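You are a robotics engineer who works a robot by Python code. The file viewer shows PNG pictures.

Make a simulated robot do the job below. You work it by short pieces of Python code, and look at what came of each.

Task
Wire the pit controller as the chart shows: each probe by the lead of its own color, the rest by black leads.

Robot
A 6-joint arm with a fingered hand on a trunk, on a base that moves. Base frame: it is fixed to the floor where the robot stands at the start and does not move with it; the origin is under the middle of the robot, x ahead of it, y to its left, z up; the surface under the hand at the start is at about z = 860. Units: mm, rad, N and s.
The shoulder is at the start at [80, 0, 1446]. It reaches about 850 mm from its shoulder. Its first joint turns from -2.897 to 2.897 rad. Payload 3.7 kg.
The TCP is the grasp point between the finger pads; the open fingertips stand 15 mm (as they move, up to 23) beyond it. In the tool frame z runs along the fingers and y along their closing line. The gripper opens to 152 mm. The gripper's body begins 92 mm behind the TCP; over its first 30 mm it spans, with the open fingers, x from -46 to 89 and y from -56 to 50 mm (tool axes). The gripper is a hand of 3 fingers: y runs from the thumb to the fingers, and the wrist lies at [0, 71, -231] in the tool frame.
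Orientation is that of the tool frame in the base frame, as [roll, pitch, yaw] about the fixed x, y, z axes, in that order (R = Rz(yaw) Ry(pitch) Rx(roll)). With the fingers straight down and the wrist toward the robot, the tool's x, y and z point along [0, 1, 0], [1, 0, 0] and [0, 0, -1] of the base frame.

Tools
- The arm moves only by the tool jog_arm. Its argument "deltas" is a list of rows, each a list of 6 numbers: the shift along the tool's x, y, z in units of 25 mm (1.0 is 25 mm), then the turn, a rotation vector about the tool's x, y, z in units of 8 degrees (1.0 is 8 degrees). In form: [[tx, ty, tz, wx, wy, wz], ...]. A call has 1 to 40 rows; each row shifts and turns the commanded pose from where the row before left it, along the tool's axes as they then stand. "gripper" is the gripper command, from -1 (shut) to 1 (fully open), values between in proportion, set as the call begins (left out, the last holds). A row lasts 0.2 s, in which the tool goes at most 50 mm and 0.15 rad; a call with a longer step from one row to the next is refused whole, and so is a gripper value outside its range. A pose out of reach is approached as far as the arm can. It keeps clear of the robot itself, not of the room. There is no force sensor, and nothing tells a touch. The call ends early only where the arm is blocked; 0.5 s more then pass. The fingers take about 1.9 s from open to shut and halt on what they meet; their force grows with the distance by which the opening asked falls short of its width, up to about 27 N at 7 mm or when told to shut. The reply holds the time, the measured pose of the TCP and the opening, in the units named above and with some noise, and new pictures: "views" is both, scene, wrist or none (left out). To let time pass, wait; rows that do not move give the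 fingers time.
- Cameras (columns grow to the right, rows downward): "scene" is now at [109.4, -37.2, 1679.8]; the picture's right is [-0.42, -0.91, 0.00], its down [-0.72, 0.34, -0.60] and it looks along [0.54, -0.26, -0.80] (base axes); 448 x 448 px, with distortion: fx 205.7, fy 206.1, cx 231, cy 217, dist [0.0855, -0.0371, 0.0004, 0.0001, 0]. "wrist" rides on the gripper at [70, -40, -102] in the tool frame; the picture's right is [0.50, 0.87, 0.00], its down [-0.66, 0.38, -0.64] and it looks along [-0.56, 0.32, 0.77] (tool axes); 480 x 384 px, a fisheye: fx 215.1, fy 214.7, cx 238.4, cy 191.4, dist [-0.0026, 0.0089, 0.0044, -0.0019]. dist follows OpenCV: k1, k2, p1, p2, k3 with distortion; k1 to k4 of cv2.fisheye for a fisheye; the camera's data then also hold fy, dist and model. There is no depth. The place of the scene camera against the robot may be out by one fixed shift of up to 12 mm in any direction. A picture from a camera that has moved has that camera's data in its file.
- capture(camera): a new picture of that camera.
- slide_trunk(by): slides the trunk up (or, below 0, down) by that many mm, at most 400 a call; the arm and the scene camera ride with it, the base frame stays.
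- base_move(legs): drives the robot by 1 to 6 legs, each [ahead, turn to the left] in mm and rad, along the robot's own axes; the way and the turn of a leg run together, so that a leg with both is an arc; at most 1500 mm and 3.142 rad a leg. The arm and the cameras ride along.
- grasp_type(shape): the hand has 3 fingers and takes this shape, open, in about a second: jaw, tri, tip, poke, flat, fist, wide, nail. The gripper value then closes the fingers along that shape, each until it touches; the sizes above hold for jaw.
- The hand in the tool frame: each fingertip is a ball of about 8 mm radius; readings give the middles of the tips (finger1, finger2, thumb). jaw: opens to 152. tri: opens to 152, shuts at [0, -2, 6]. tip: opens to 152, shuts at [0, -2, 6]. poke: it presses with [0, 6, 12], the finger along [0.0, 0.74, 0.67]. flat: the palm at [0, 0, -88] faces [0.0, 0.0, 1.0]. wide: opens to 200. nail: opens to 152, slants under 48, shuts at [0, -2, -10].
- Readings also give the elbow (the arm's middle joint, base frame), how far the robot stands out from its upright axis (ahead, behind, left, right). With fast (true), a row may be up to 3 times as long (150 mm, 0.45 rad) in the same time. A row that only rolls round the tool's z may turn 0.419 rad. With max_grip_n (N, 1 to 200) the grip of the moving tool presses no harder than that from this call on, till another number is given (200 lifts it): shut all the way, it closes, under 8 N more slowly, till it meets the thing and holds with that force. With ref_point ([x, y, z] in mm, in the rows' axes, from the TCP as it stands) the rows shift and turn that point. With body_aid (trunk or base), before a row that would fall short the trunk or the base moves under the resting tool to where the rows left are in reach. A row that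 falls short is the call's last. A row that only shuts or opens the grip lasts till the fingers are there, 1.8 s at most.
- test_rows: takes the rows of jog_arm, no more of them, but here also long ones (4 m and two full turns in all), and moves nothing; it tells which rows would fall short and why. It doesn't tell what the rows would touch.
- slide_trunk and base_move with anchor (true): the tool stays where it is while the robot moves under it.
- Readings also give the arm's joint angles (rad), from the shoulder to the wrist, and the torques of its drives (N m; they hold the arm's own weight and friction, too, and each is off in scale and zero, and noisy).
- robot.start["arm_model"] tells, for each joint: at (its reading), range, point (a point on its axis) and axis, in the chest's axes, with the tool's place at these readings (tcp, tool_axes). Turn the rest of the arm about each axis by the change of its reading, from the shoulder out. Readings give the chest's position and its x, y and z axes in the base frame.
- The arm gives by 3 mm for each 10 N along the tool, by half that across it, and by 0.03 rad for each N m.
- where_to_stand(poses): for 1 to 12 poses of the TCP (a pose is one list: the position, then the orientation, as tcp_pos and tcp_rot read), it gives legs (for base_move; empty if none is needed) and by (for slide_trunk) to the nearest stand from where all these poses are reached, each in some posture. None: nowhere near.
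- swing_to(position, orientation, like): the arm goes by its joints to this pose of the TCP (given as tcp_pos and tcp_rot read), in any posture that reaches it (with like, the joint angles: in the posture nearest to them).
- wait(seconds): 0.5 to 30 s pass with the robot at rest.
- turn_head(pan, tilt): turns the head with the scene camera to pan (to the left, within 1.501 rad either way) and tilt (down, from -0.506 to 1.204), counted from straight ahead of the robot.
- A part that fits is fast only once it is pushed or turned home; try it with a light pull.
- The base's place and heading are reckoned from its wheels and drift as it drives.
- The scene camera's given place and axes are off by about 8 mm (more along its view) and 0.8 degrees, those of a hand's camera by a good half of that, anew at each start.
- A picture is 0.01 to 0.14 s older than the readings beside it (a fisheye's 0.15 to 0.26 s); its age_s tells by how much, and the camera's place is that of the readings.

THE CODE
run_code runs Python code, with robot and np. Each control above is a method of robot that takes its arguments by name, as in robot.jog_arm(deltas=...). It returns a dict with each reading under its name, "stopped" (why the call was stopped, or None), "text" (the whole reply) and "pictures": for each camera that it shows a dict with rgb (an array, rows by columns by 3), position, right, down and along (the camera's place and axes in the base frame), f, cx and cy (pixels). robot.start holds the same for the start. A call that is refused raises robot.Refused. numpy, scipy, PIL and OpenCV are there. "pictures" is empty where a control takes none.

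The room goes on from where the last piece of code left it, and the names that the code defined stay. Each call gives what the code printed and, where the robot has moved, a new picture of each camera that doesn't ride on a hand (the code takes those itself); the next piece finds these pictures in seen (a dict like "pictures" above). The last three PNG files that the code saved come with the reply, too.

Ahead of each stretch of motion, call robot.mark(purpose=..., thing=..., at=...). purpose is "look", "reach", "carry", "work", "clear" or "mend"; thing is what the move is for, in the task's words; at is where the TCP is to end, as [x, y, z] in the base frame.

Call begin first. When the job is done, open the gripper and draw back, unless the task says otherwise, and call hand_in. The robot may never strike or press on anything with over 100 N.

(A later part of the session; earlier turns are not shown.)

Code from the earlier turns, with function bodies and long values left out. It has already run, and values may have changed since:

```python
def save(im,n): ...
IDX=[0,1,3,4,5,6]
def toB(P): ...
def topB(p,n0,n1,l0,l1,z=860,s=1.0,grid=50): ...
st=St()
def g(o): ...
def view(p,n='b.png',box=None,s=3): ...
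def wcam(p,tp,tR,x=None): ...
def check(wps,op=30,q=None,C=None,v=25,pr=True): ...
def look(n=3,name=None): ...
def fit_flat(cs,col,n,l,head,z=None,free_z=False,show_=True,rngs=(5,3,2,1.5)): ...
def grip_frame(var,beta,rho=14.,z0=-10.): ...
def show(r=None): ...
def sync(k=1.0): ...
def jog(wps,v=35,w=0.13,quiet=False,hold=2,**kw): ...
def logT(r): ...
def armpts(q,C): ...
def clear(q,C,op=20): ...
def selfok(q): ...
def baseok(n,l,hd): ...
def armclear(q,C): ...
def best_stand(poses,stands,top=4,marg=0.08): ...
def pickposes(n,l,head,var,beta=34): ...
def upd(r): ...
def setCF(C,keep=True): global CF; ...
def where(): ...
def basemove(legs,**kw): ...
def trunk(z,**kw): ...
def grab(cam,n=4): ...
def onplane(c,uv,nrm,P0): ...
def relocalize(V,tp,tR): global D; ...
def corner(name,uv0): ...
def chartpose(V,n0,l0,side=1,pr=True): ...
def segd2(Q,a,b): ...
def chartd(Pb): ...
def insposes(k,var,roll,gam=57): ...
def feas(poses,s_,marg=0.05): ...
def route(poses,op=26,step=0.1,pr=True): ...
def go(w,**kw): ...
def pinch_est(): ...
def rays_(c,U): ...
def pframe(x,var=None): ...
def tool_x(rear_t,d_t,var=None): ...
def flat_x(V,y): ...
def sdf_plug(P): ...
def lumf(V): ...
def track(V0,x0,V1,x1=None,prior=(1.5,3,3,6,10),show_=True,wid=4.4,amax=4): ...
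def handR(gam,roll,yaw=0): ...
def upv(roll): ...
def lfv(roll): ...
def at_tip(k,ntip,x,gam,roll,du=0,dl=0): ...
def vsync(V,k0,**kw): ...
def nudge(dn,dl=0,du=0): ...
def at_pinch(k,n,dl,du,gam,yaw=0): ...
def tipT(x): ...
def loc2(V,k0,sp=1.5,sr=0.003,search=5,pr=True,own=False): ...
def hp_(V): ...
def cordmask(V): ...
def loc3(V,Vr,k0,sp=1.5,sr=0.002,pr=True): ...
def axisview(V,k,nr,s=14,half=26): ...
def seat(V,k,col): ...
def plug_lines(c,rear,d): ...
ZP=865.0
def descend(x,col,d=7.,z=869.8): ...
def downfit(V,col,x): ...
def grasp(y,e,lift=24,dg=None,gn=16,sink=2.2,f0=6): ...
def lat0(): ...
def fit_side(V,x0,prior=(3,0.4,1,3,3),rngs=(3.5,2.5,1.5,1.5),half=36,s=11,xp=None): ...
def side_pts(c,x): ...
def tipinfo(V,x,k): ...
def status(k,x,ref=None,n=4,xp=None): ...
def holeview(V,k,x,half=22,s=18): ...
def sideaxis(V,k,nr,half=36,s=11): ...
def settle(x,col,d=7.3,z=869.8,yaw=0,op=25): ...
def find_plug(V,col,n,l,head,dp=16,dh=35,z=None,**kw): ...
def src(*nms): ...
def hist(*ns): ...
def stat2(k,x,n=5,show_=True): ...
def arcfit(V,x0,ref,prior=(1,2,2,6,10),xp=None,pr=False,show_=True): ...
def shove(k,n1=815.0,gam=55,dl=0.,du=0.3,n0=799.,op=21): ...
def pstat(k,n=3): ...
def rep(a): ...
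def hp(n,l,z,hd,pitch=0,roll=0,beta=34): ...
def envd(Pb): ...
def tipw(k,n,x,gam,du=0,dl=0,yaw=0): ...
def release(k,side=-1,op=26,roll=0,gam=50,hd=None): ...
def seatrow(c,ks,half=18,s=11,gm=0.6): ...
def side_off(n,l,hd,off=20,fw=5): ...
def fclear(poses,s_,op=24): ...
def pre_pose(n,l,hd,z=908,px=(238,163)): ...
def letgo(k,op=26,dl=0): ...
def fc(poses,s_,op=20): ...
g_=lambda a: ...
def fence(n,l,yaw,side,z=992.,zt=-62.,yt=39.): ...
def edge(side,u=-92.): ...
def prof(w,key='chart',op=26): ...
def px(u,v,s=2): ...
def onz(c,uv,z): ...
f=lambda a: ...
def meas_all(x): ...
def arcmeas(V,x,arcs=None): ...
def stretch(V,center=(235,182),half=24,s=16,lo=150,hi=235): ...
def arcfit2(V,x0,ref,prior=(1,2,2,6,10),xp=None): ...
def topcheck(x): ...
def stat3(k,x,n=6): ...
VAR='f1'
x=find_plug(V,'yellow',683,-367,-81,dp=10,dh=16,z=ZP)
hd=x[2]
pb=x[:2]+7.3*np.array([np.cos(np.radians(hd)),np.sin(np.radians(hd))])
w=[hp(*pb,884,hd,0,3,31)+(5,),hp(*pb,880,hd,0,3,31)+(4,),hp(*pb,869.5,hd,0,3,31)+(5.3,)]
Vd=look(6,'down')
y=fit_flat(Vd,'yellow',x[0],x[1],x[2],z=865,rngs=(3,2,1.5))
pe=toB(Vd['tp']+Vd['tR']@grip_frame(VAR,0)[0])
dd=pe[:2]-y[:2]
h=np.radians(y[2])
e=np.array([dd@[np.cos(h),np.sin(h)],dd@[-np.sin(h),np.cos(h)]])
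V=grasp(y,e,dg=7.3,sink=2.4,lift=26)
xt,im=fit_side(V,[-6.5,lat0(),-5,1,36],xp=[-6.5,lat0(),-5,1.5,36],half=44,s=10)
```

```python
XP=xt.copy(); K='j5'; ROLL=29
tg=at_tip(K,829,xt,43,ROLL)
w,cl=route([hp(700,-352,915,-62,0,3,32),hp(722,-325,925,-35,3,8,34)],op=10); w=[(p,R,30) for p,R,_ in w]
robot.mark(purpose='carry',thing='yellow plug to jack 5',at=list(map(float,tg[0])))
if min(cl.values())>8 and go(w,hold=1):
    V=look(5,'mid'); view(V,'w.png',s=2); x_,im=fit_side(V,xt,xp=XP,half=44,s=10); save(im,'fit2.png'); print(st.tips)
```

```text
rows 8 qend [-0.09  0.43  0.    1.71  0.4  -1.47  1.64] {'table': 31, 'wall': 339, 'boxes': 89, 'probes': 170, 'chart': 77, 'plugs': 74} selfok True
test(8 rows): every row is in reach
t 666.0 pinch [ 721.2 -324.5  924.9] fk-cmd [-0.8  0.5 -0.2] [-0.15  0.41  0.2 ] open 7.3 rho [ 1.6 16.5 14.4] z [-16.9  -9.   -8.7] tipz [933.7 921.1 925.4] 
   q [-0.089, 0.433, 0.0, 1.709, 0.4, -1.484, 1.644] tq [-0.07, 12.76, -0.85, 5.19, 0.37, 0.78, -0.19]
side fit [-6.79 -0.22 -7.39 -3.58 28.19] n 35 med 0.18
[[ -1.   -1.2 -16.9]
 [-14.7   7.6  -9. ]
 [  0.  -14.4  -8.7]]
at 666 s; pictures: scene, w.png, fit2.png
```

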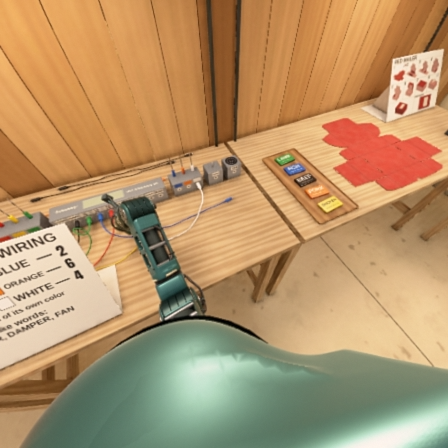

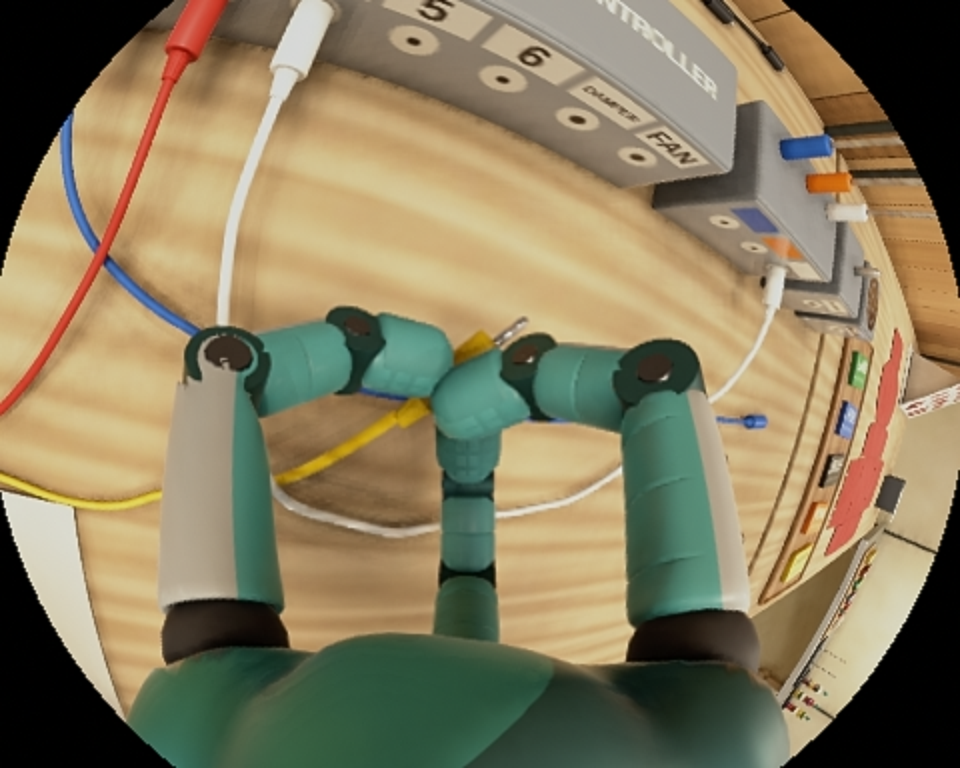

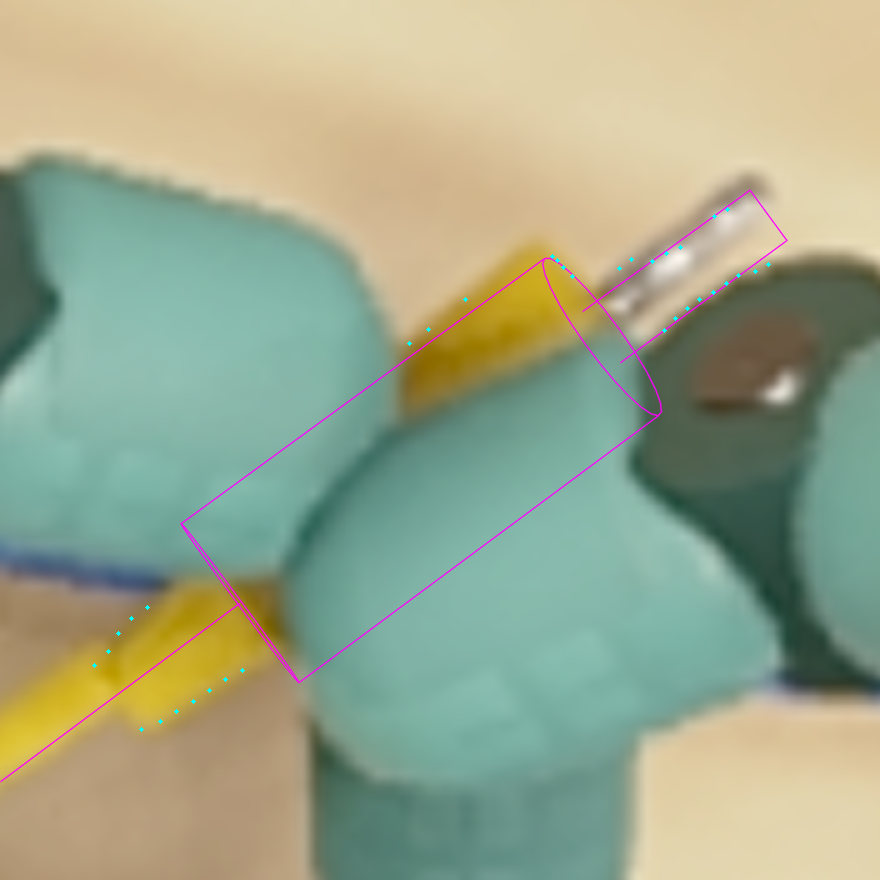

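```python
sync(); hd=-36.
w=[hp(758,-341,900,hd,0,2,32)+(26,),hp(768,-346,880,hd,0,0,31)+(14,),hp(768,-346,873.0,hd,0,0,31)+(7,)]
check(w,op=24)
robot.mark(purpose='mend',thing='yellow plug, creeping out of the fingers',at=list(map(float,w[-1][0])))
jog(w,hold=1,quiet=True)
jog([hp(768,-346,873.5,hd,0,0,32),hp(768,-346,874,hd,0,0,34)],hold=2,gripper=g(25))
V=look(5,'yR5'); view(V,'w.png',s=2); x=find_plug(V,'yellow',762,-342,-38,dp=10,dh=20,z=ZP); save(topB(V,670,840,-440,-260,z=862,s=5,grid=20),'t.png')
```

```text
ik err 0.0001 margins [2.79 1.53 1.01 2.47 0.53 1.37] maxstep 0.18 qend [-0.06  0.64  0.    1.21  0.38 -1.37  1.57] {'table': 2, 'wall': 289, 'boxes': 26, 'probes': 116, 'chart': 103, 'plugs': 26}
t 668.6 pinch [ 768.3 -346.   874.3] fk-cmd [ 0.3 -0.1  0.3] [ 0.12 -0.01 -0.25] open 24.3 rho [19.9 22.  21.3] z [-10.9 -11.   -9.9] tipz [890.1 872.9 871.9] 
   q [-0.073, 0.607, 0.0, 1.253, 0.342, -1.342, 1.569] tq [-0.06, 14.38, -0.65, 5.01, 0.17, 0.74, -0.12]
coarse [   0.66  761.   -344.5   -26.  ]
plug yellow rear n,l,head,z [ 763.3 -342.3  -37.1  865. ] sd [0.16 0.24 0.8  0.01] med 0.17 [19]
at 669 s; pictures: scene, w.png, fit.png, t.png
```

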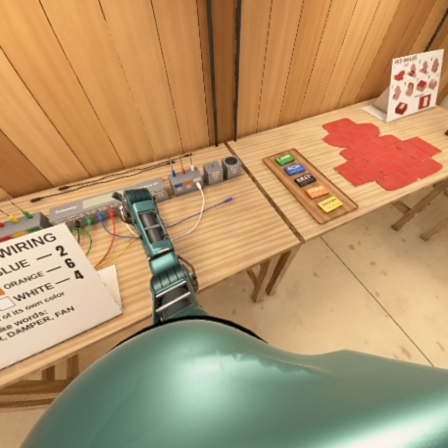

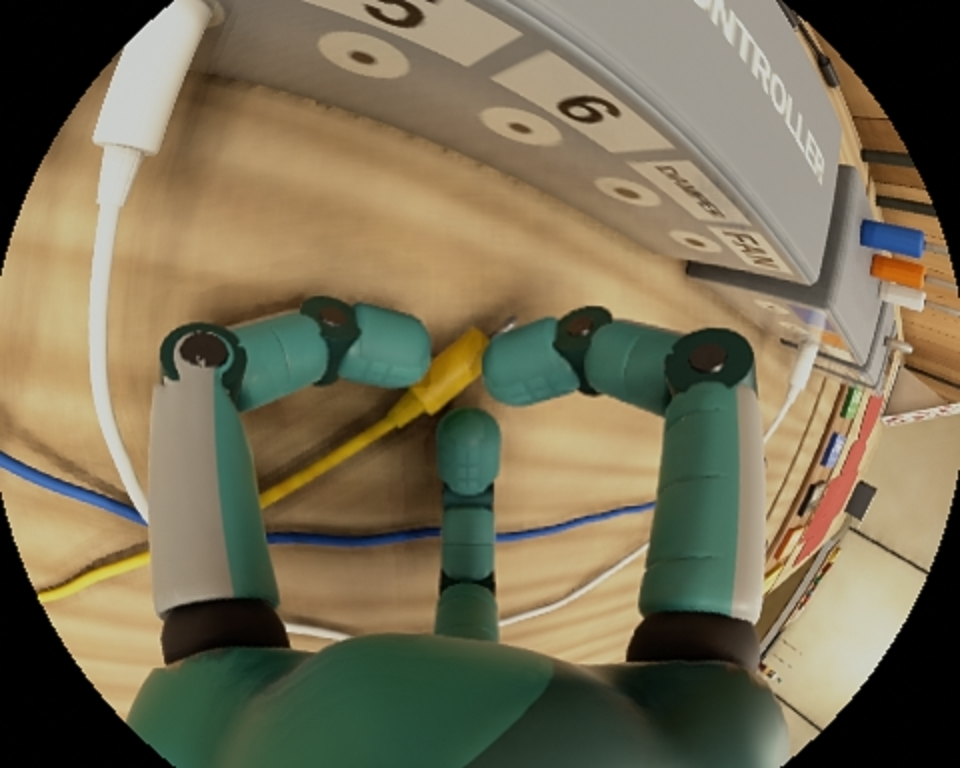

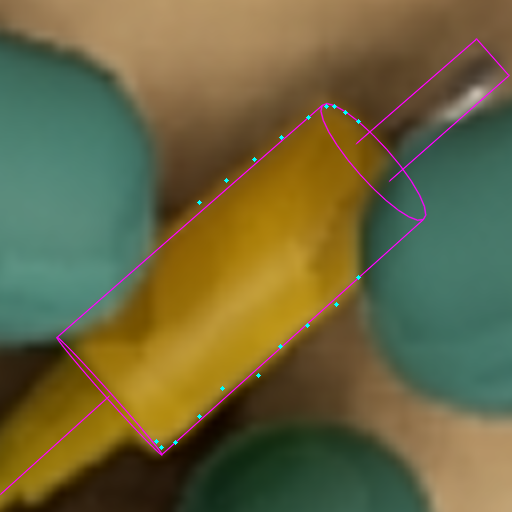

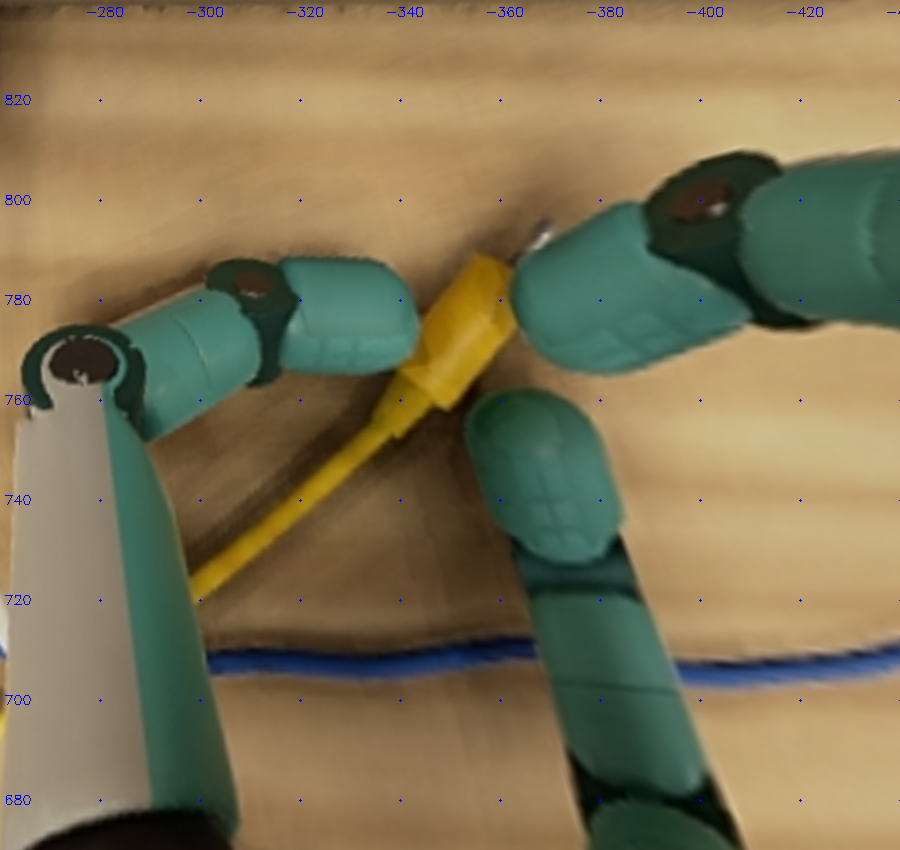

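```python
sync(); hd=x[2]; pb=x[:2]+7.3*np.array([np.cos(np.radians(hd)),np.sin(np.radians(hd))])
jog([hp(*pb,872.5,hd)+(4,),hp(*pb,869.3,hd)+(3.3,)],hold=3)
Vd=look(6,'down'); y,e=downfit(Vd,'yellow',x)
if np.abs(e-[7.3,0]).max()<2.5 and abs(y[2]-x[2])<4:
    V=grasp(y,e,dg=7.3,sink=2.6,lift=26); WPIN=0.7
    xt,im=fit_side(V,[-6.5,lat0(),-4.5,1,37],xp=[-6.5,lat0(),-4.6,1.5,37],half=44,s=10); save(im,'fit2.png'); print(st.tips,topcheck(xt))
```

```text
t 669.6 pinch [ 769.3 -346.6  871.3] fk-cmd [0.1 0.1 2. ] [ 0.03 -0.09  0.18] open 25.4 rho [21.  20.5 21.3] z [ -9.7 -10.4  -9.9] tipz [886.7 869.7 868.8] 
   q [-0.075, 0.607, 0.0, 1.239, 0.335, -1.321, 1.578] tq [-0.48, 13.23, -0.49, 3.96, 0.38, 0.45, -0.01]
plug yellow rear n,l,head,z [ 763.7 -343.2  -36.5  864.7] sd [0.18 0.25 0.94 0.01] med 0.29 [24]
pinch ahead of rear 6.5, left 0.6
closed 11.7 [  8.3   4.8 -13.4 -13.7   7.5  -9.9  -0.3 -14.1 -10.5] [ 769.5 -347.1  869.5]
lifted 11.4
t 673.7 pinch [ 770.1 -348.3  895.2] fk-cmd [ 0.7 -0.7 -0.1] [-0.01 -0.18  0.14] open 9.7 rho [ 5.9 14.2 14.1] z [-15.7  -9.9 -10.5] tipz [907.1 895.2 895.5] 
   q [-0.072, 0.623, 0.0, 1.302, 0.33, -1.395, 1.6] tq [-0.06, 14.8, -0.7, 5.03, 0.15, 0.72, -0.14]
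side fit [-5.69 -0.18 -4.83 -0.35 33.17] n 37 med 0.16
[[  4.8   3.4 -15.7]
 [-12.1   7.5  -9.9]
 [ -0.3 -14.1 -10.5]] 16.7
at 674 s; pictures: scene, fit.png, fit2.png
```

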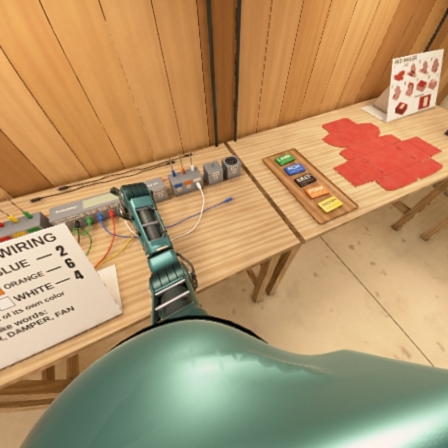

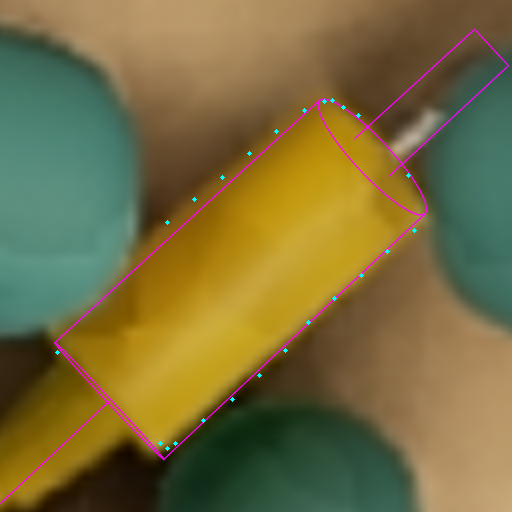

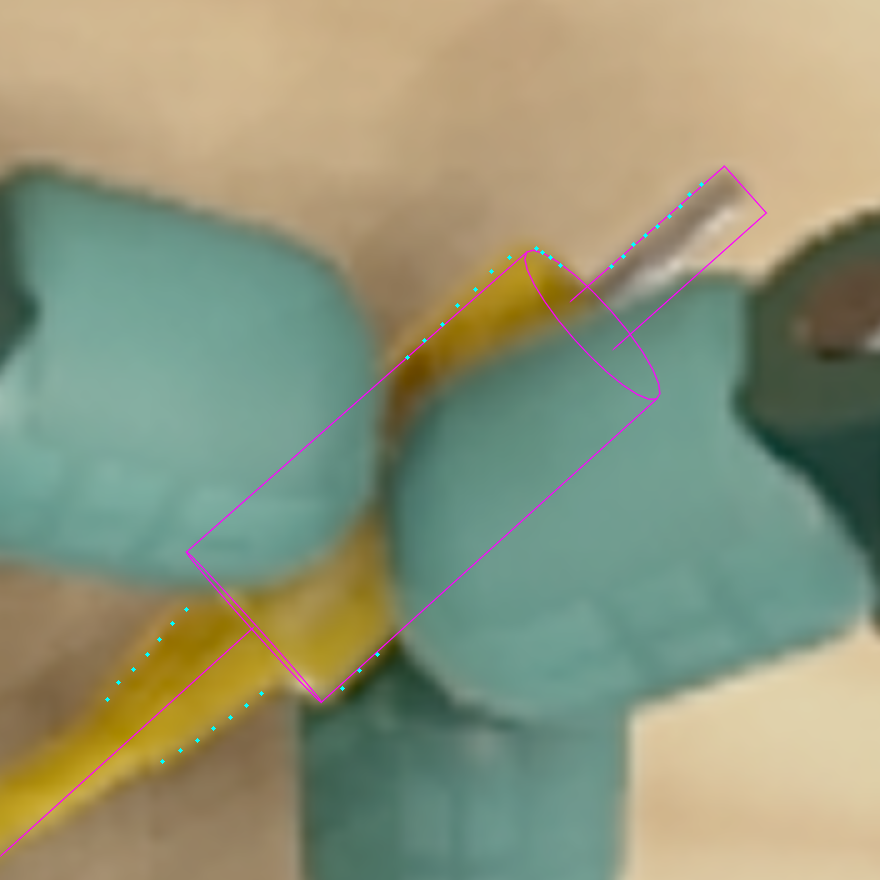

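```python
XP=xt.copy(); K='j5'; ROLL=29
tg=at_tip(K,829,xt,43,ROLL)
w,cl=route([hp(772,-318,918,-16,4,18,36),tg],op=10); w=[(p,R,26) for p,R,_ in w]
robot.mark(purpose='carry',thing='yellow plug to jack 5',at=list(map(float,tg[0])))
if min(cl.values())>1 and go(w,hold=3):
    V=look(6,'pre'); tp,tR=vsync(V,K,own=True,sp=2.5); VPRE=wcam(V,tp,tR); T0q=np.array(st.r['joint torques'])[IDX]; WPIN=0
    V,x_,im=status(K,xt,None,n=6); x_,im=fit_side(V,xt,prior=(3,0.4,1,2,4),rngs=(3,2,1.5,1.5),xp=XP); tipinfo(V,x_,K); print(topcheck(x_))
    save(im,'a.png'); save(holeview(V,K,x_),'b.png'); view(V,'w.png',s=2)
```

```text
rows 8 qend [ 0.12  0.66  0.    0.98  1.13 -1.43  0.73] {'table': 10, 'wall': 278, 'boxes': 11, 'probes': 124, 'chart': 125, 'plugs': 12} selfok True
test(8 rows): every row is in reach
t 676.4 pinch [ 793.6 -292.   898.4] fk-cmd [ 0.7 -1.2 -0.1] [-0.06 -0.36  0.17] open 10.1 rho [ 7.6 14.2 14.1] z [-11.5  -9.9 -10.5] tipz [907.8 892.4 904.3] 
   q [0.119, 0.661, 0.0, 0.974, 1.133, -1.429, 0.712] tq [-0.31, 14.57, -0.44, 4.85, 0.92, 0.38, -0.18]
loc2 [-0.09  0.92 -0.14] [-0.  0.  0.] [('j5', [-0.0, -0.0])]
base [  98.  -370.8 1300. ] hd -0.8
  pinch [793.5  -0.2  -1.5] tip [829.6  -0.2   0. ] pitch 10.1 yaw 0.3 lag [-0.  0.  0.] F [0. 0. 0.] tips [  6.3   4.3 -11.5 -12.1   7.5  -9.9  -0.3 -14.1 -10.5]
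side fit [-4.62 -0.21 -4.27  2.38 39.76] n 28 med 0.14
tip [830.47   1.77  -3.52] sight [ 0.46 -0.48 -0.75] dir [3.1 3.5]
14.8
at 676 s; pictures: scene, a.png, b.png, w.png
```

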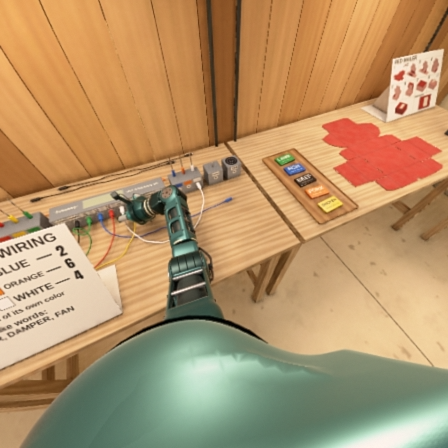

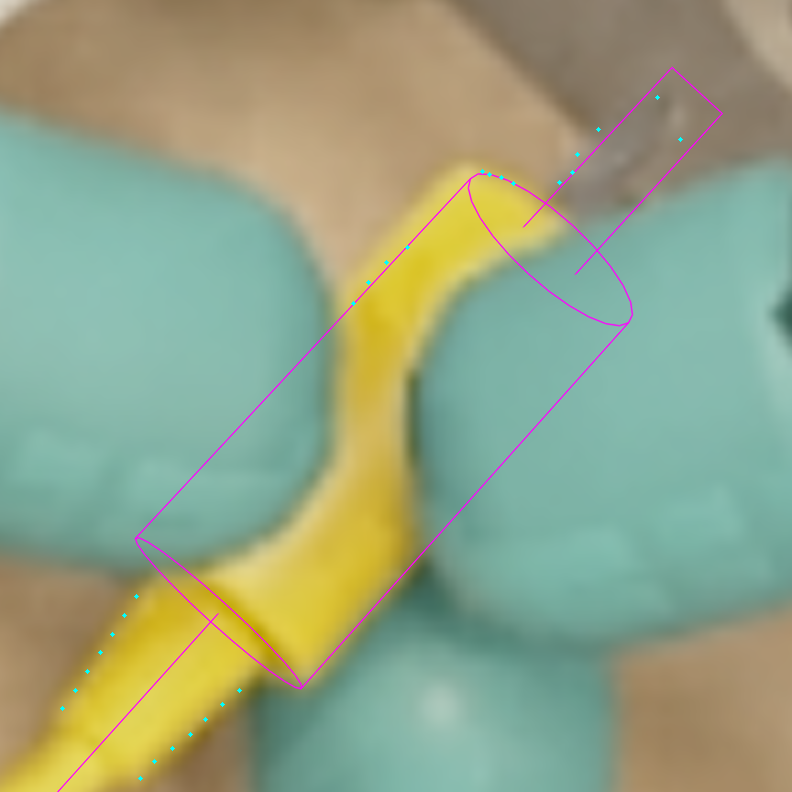

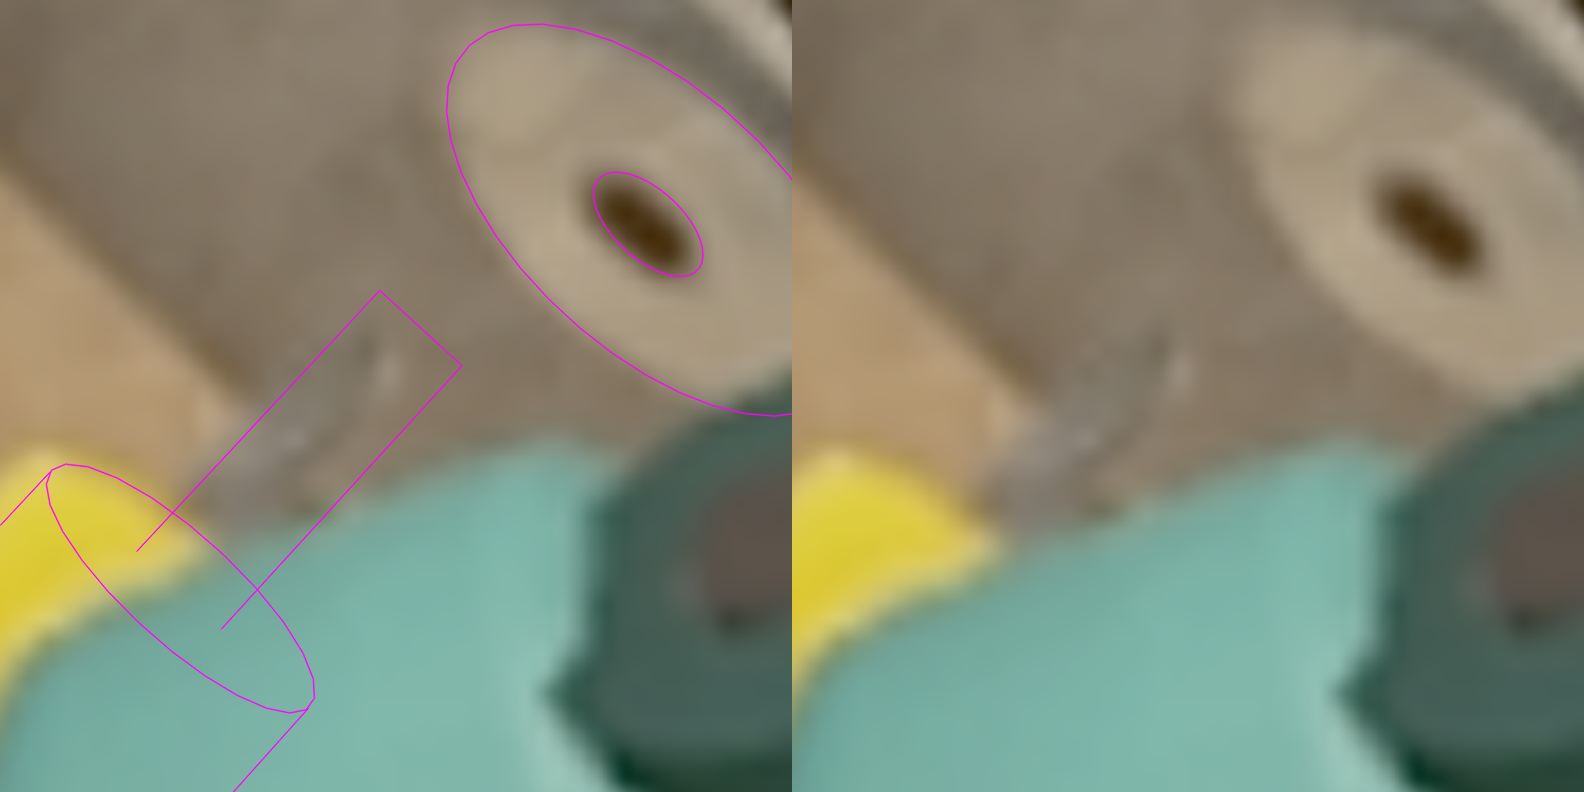

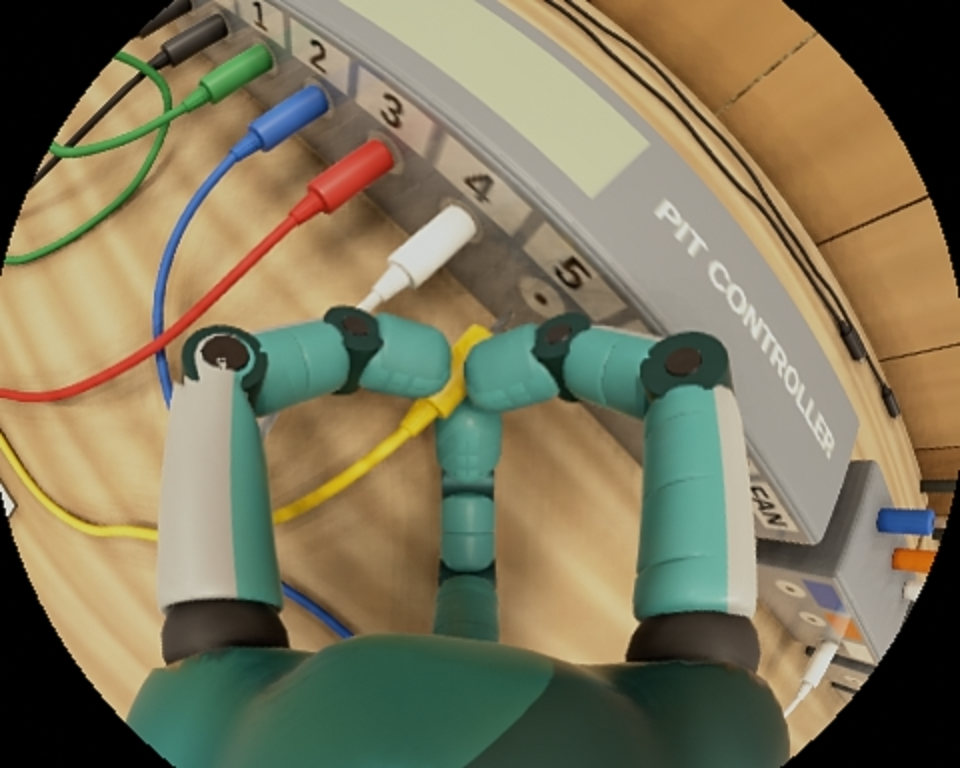

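```python
x_,im=fit_side(V,[-4.8,-0.3,-4.2,2.4,42],prior=(3,0.3,0.7,1.5,4),rngs=(2.5,2,1.5,1.5),xp=[-4.8,-0.3,-4.6,1.5,42]); tipinfo(V,x_,K); print(topcheck(x_))
save(im,'a.png'); save(holeview(V,K,x_),'b.png')
```

```text
side fit [-4.27 -0.26 -4.52  1.48 41.4 ] n 30 med 0.08
tip [830.79   1.08  -4.82] sight [ 0.46 -0.48 -0.75] dir [2.2 1.8]
15.3
at 676 s; pictures: a.png, b.png
```

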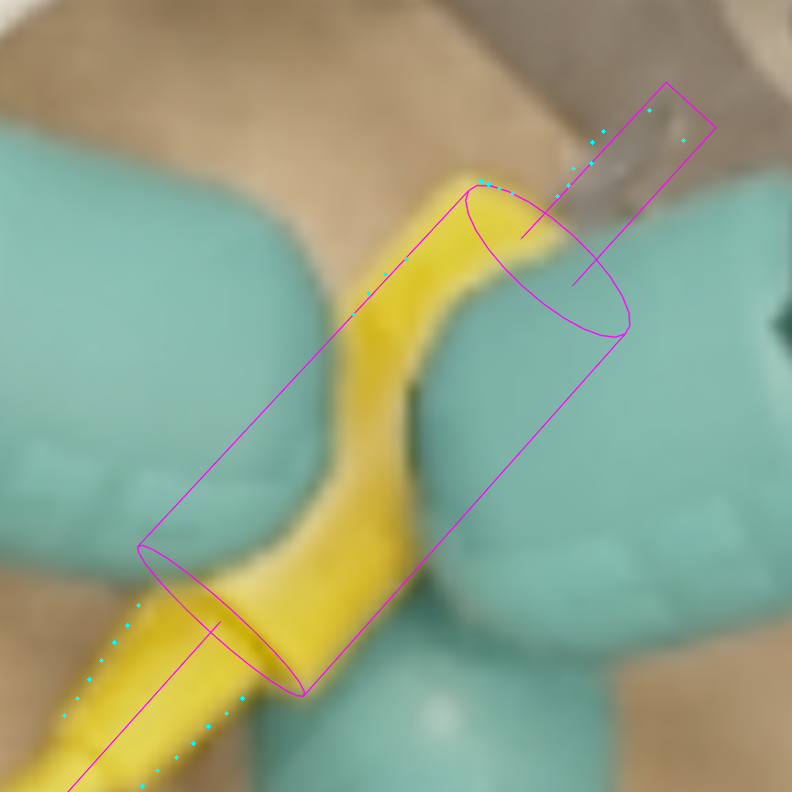

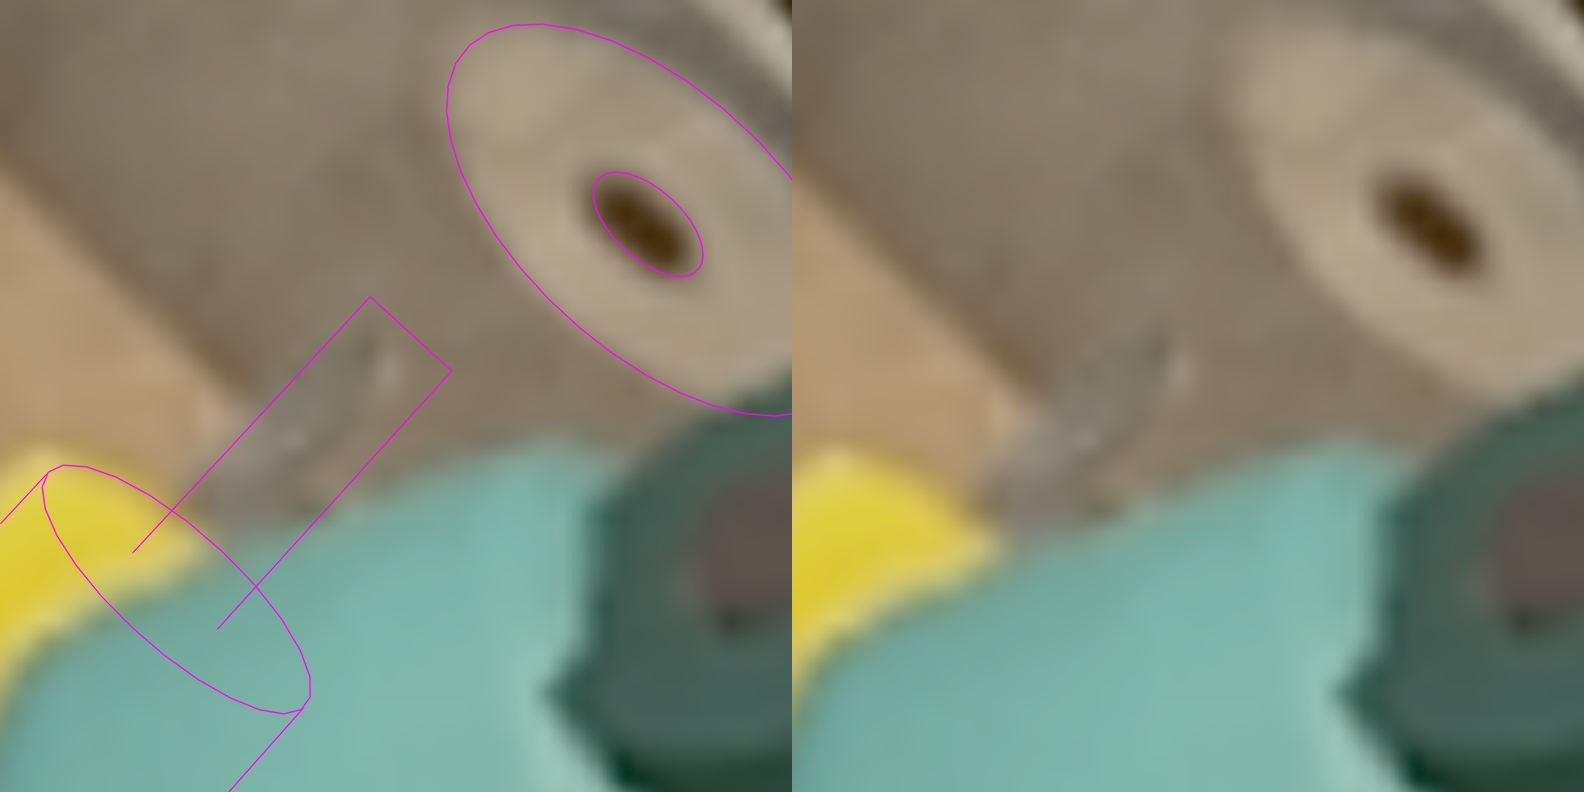

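```python
xt=x_.copy(); XP=xt.copy()
robot.mark(purpose='work',thing='push yellow plug into jack 5',at=list(map(float,nudge(22))))
jog([tipw(K,836.3,xt,46,du=0.3,dl=-0.2,yaw=1.5)+(4,)],hold=2,quiet=True)
V,x_,im=status(K,xt,None,n=8); x_,im=fit_side(V,xt,prior=(3,0.4,0.7,1,4),rngs=(2,1.5,1.5),xp=XP); tipinfo(V,x_,K); print(topcheck(x_))
save(holeview(V,K,x_),'a.png')
```

```text
pinch [798.7   0.1   1.1] tip [836.1  -0.1  -0.4] pitch 4.6 yaw -0.1 lag [-0.2  0.1 -0.7] F [-0.2 -0.4  0.3] tips [  7.8   4.8 -10.8 -12.1   7.5  -9.9  -0.3 -14.1 -10.5]
side fit [-4.08 -0.3  -4.41  1.62 41.71] n 26 med 0.07
tip [836.32  -0.02  -0.45] sight [ 0.48 -0.49 -0.72] dir [0.1 4.3]
15.8
at 678 s; pictures: scene, a.png
```

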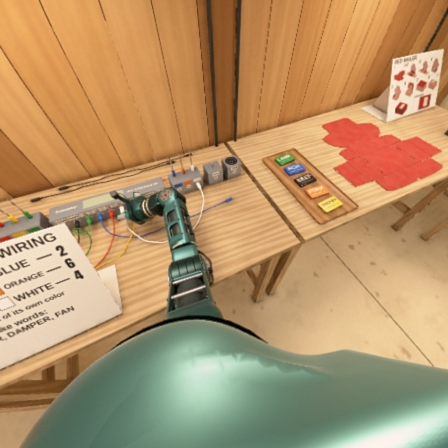

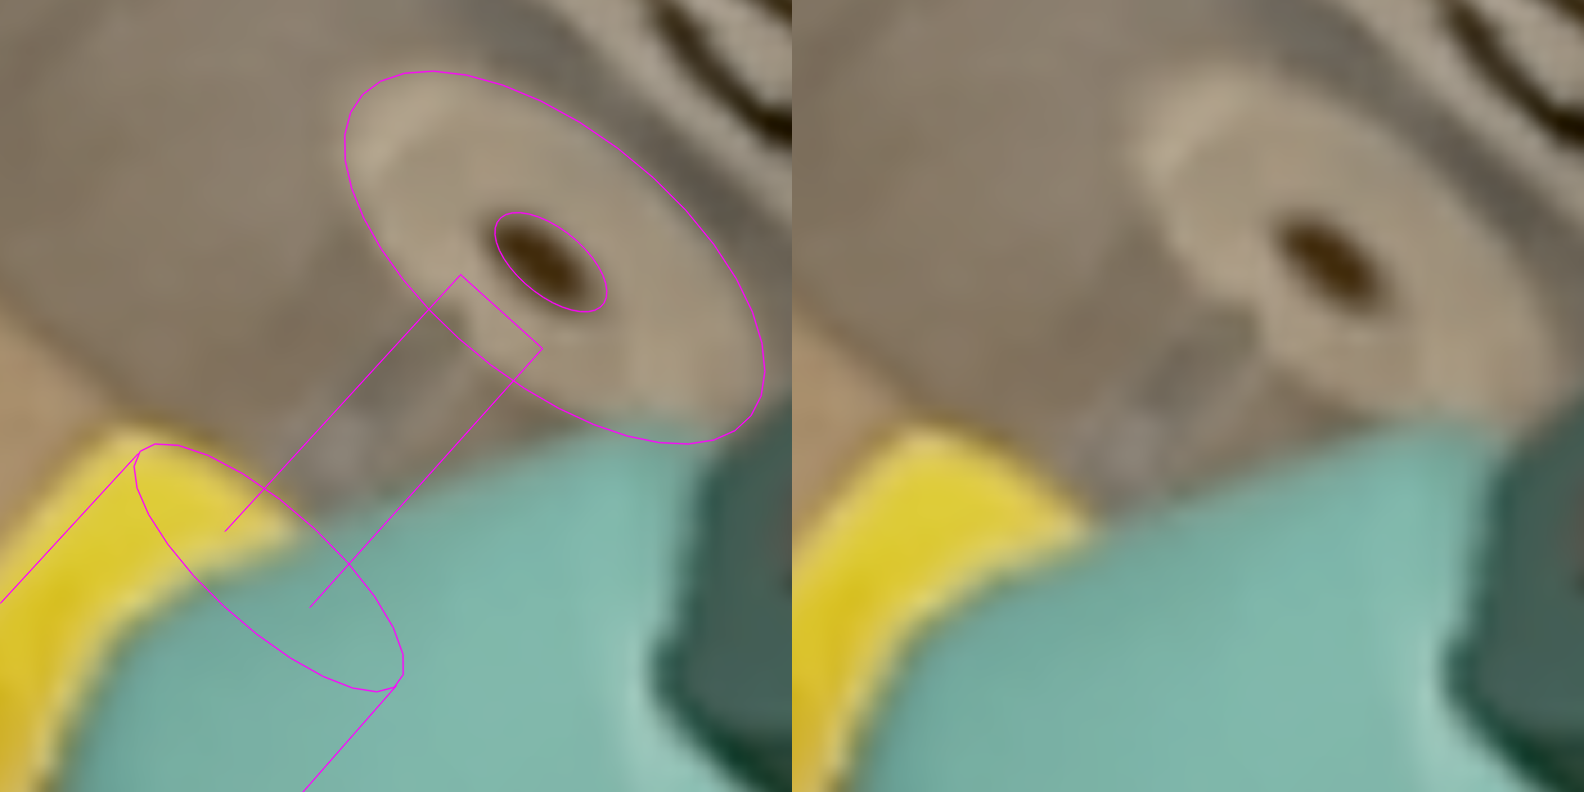

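```python
jog([(nudge(1.5,-0.3,0.7),st.cR,2),(nudge(7.2,-0.3,1.1),st.cR,2.2)],hold=2,quiet=True)
V,x_,im=status(K,x_,None,n=6); x_,im=fit_side(V,x_,prior=(3,0.4,1,2,4),rngs=(2,1.5,1.5),xp=XP); tipinfo(V,x_,K)
save(sideaxis(V,K,802),'b.png')
```

```text
pinch [805.7  -0.4   2.3] tip [843.3  -0.5   0.7] pitch 4.3 yaw 0.1 lag [-0.4 -0.  -0.6] F [4.  1.  0.4] tips [  6.9   3.8 -13.5 -12.1   7.5  -9.9  -0.3 -14.1 -10.5]
side fit [-4.36 -0.22 -4.42  3.   44.16] n 28 med 0.07
tip [842.92   0.6   -0.89] sight [ 0.48 -0.48 -0.73] dir [1.5 1.9]
at 680 s; pictures: scene, b.png
```

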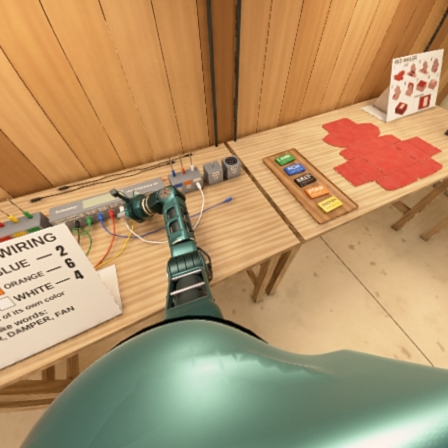

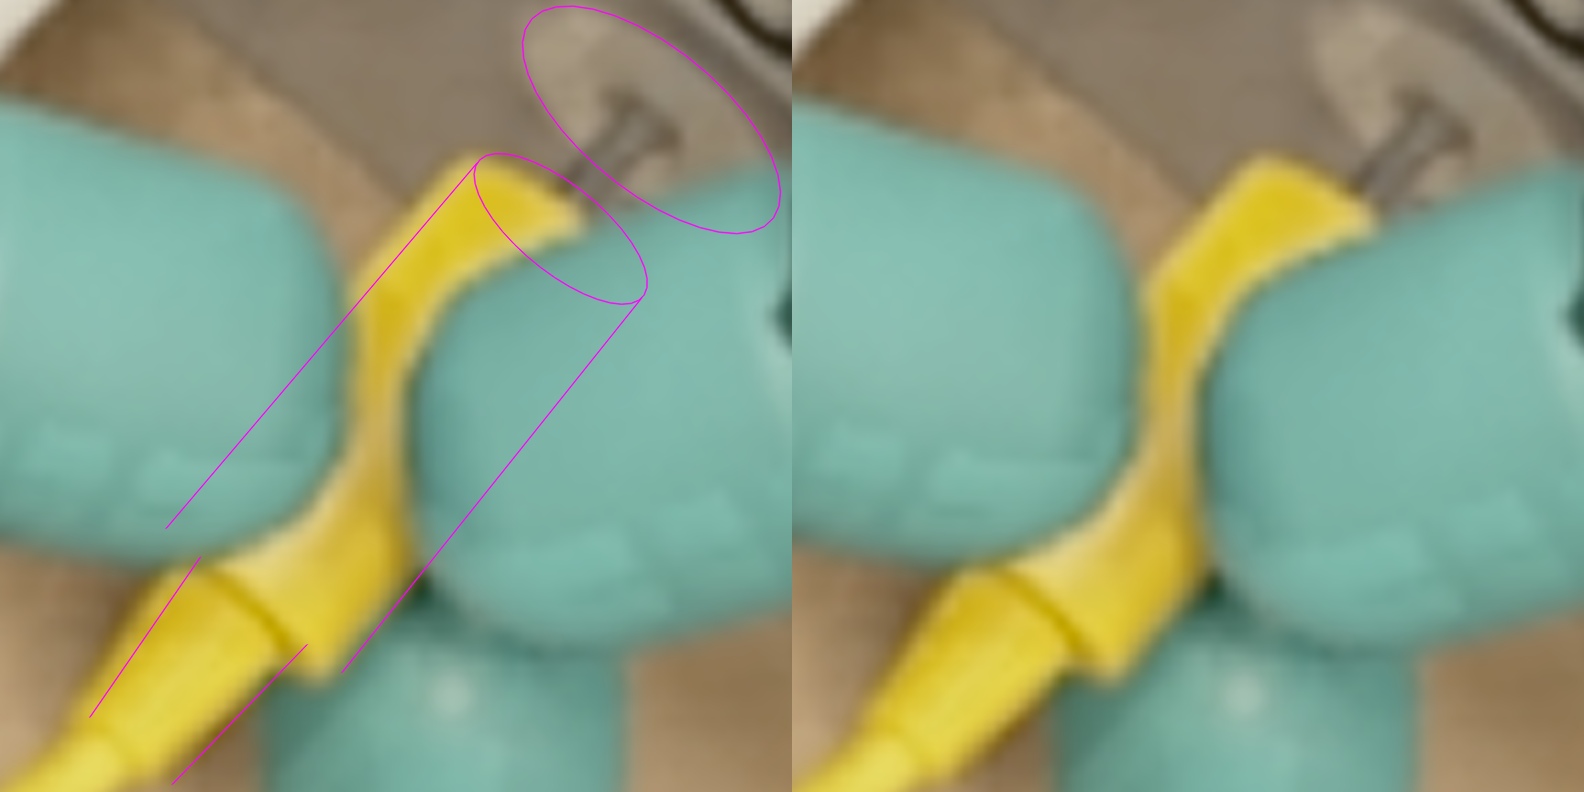

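```python
w=[at_pinch(K,808,0.0,4.2,51,1.5)+(1.5,),at_pinch(K,812.5,0.1,4.6,57,1.5)+(1.5,)]
check(w,op=8); jog(w,hold=2,quiet=True)
V,x_,im=status(K,x_,None,n=6); x_,im=fit_side(V,[-4.3,-0.3,-3.6,2,56],prior=(3,0.4,1,2,4),rngs=(3,2,1.5,1.5)); tipinfo(V,x_,K)
save(sideaxis(V,K,806),'a.png')
```

```text
ik err 0.0001 margins [2.76 1.56 1.01 1.69 0.72 2.32] maxstep 0.05 qend [ 0.09  0.56  0.    1.08  1.17 -1.19  0.61] {'table': 8, 'wall': 269, 'boxes': 2, 'probes': 144, 'chart': 143, 'plugs': 5}
  pinch [809.7   0.6   2.4] tip [846.9   1.4   6. ] pitch 12.3 yaw 1.3 lag [-2.8  0.4 -2.3] F [ 3.1 -1.1  2. ] tips [  6.2   3.4 -13.6 -12.2   7.2 -11.3  -0.3 -14.1 -10.5]
side fit [-4.07 -0.25 -3.24  1.72 56.76] n 23 med 0.08
tip [847.11   0.42  -0.99] sight [ 0.58 -0.48 -0.66] dir [-0.  -0.3]
at 682 s; pictures: scene, a.png
```

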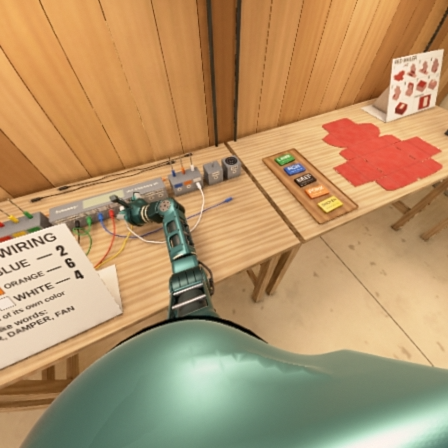

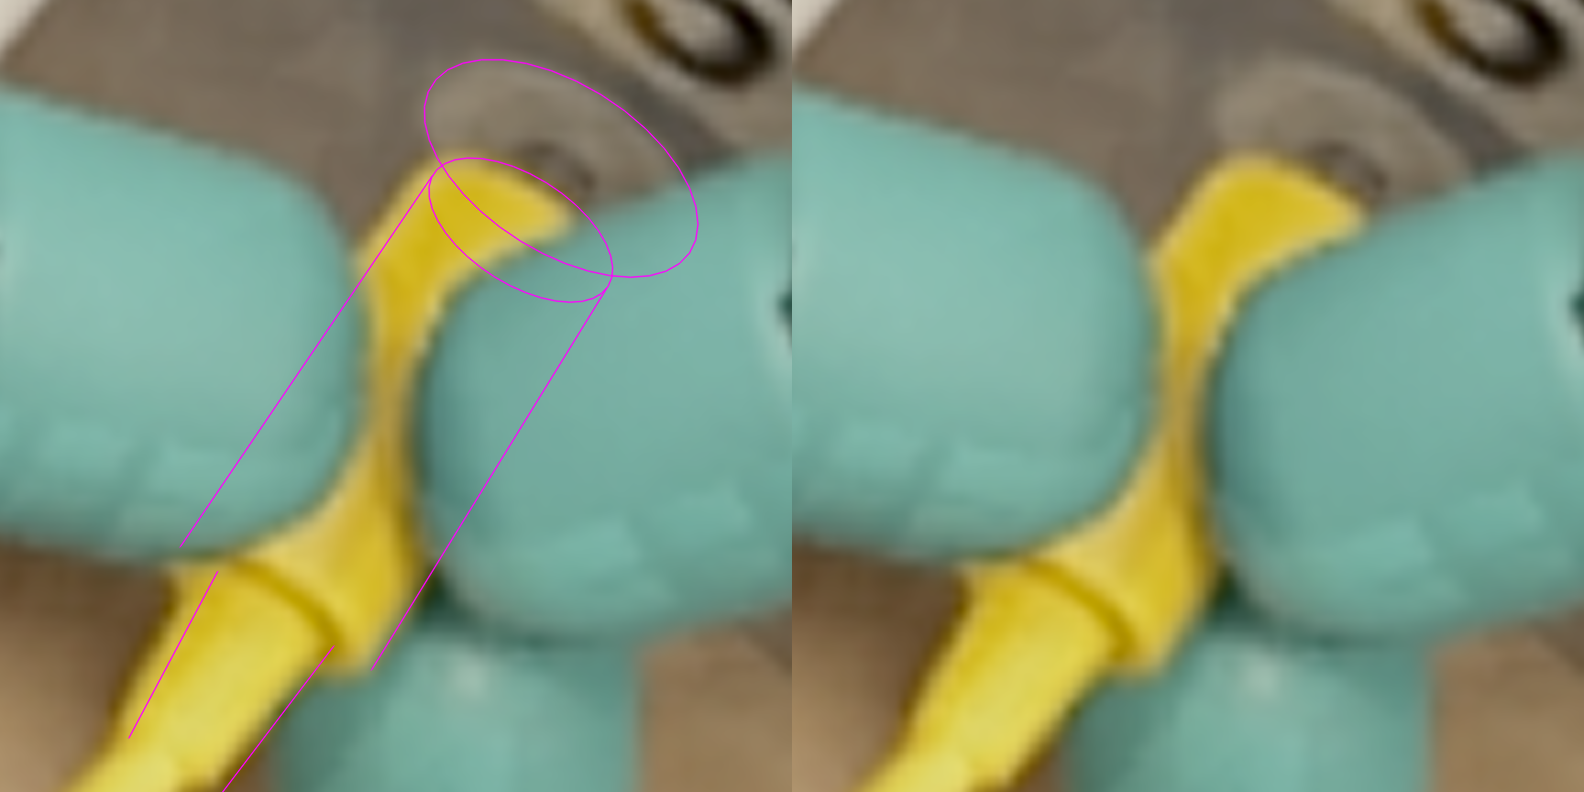

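```python
jog([at_pinch(K,815,-0.2,5.4,57.5,1.5)+(2.4,),at_pinch(K,824,-0.2,5.6,58.5,1.5)+(2.3,)],hold=2,quiet=True,max_grip_n=24)
V=pstat(K,6); save(sideaxis(V,K,811),'a.png')
```

```text
pinch [816.8   0.3   2.7] lag [-7.2  0.5 -3. ] F [13.6  0.   2.2] tips [  4.4   2.7 -15.  -12.2   7.2 -11.3  -0.3 -14.1 -10.5]
at 684 s; pictures: scene, a.png
```

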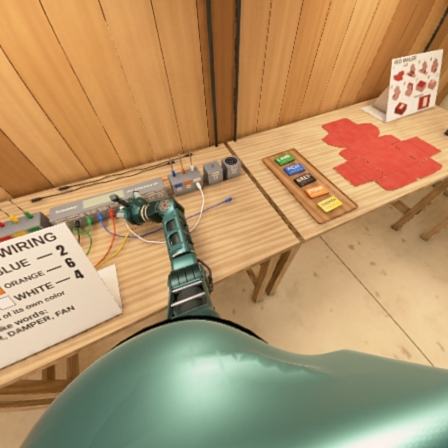

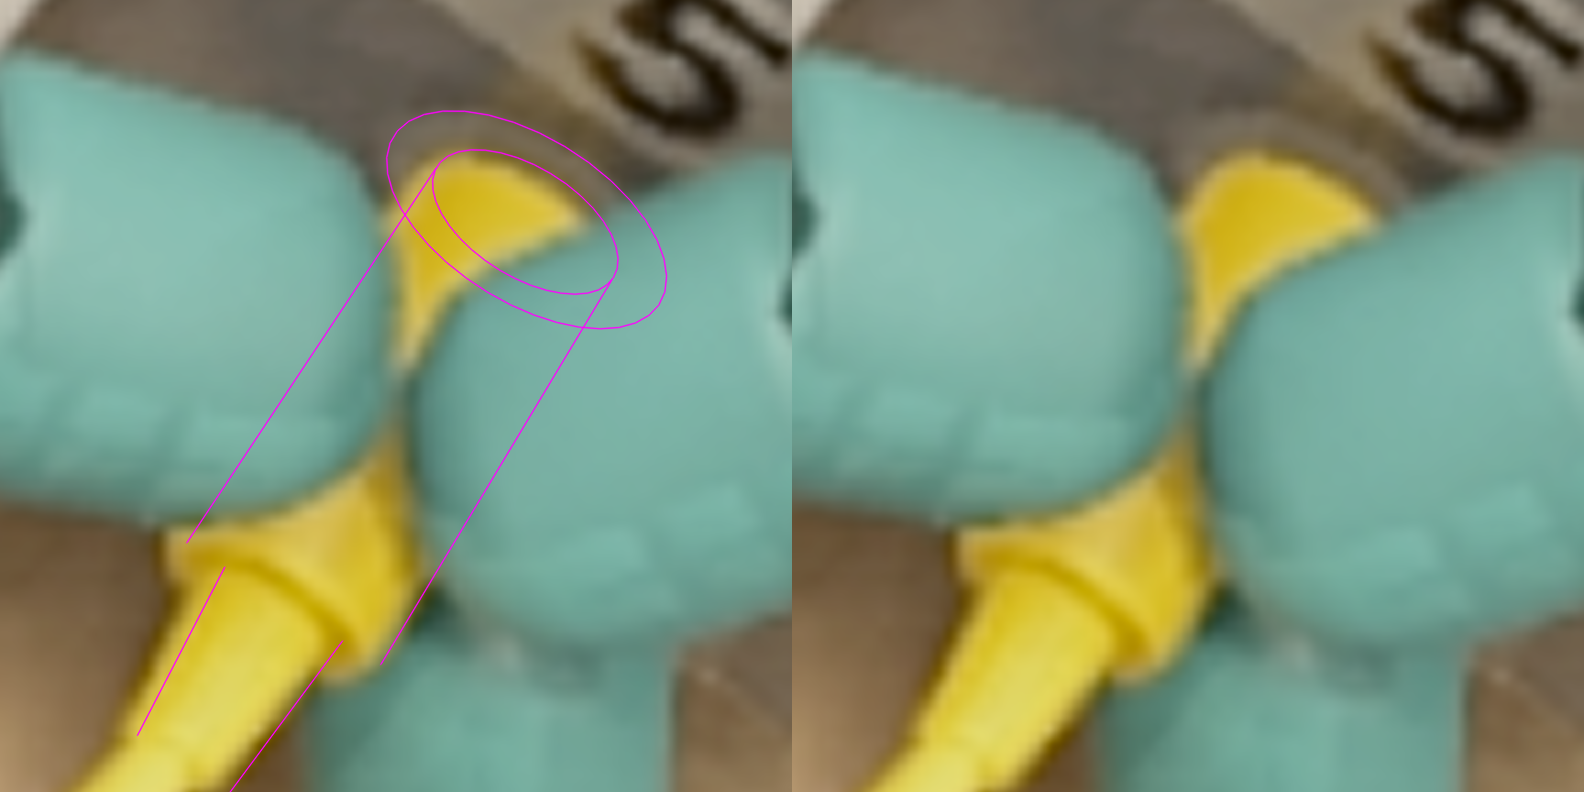

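```python
c=letgo(K,dl=-6); save(seatrow(c,[K,'j4','j3'],half=22,s=11,gm=0.8),'z.png'); view(c,'w.png',s=2)
S=grab('scene',8); save(topB(S,540,1140,-850,150,z=865,s=1.6),'t.png')
```

```text
ik err 0.0001 margins [2.72 1.61 1.03 1.68 0.73 2.28] maxstep 0.1 qend [ 0.14  0.48  0.    1.31  1.14 -1.28  0.72] {'table': 2, 'wall': 261, 'boxes': -2, 'probes': 130, 'chart': 141, 'plugs': 2}
test(7 rows): every row is in reach
at 688 s; pictures: scene, z.png, w.png, t.png
```

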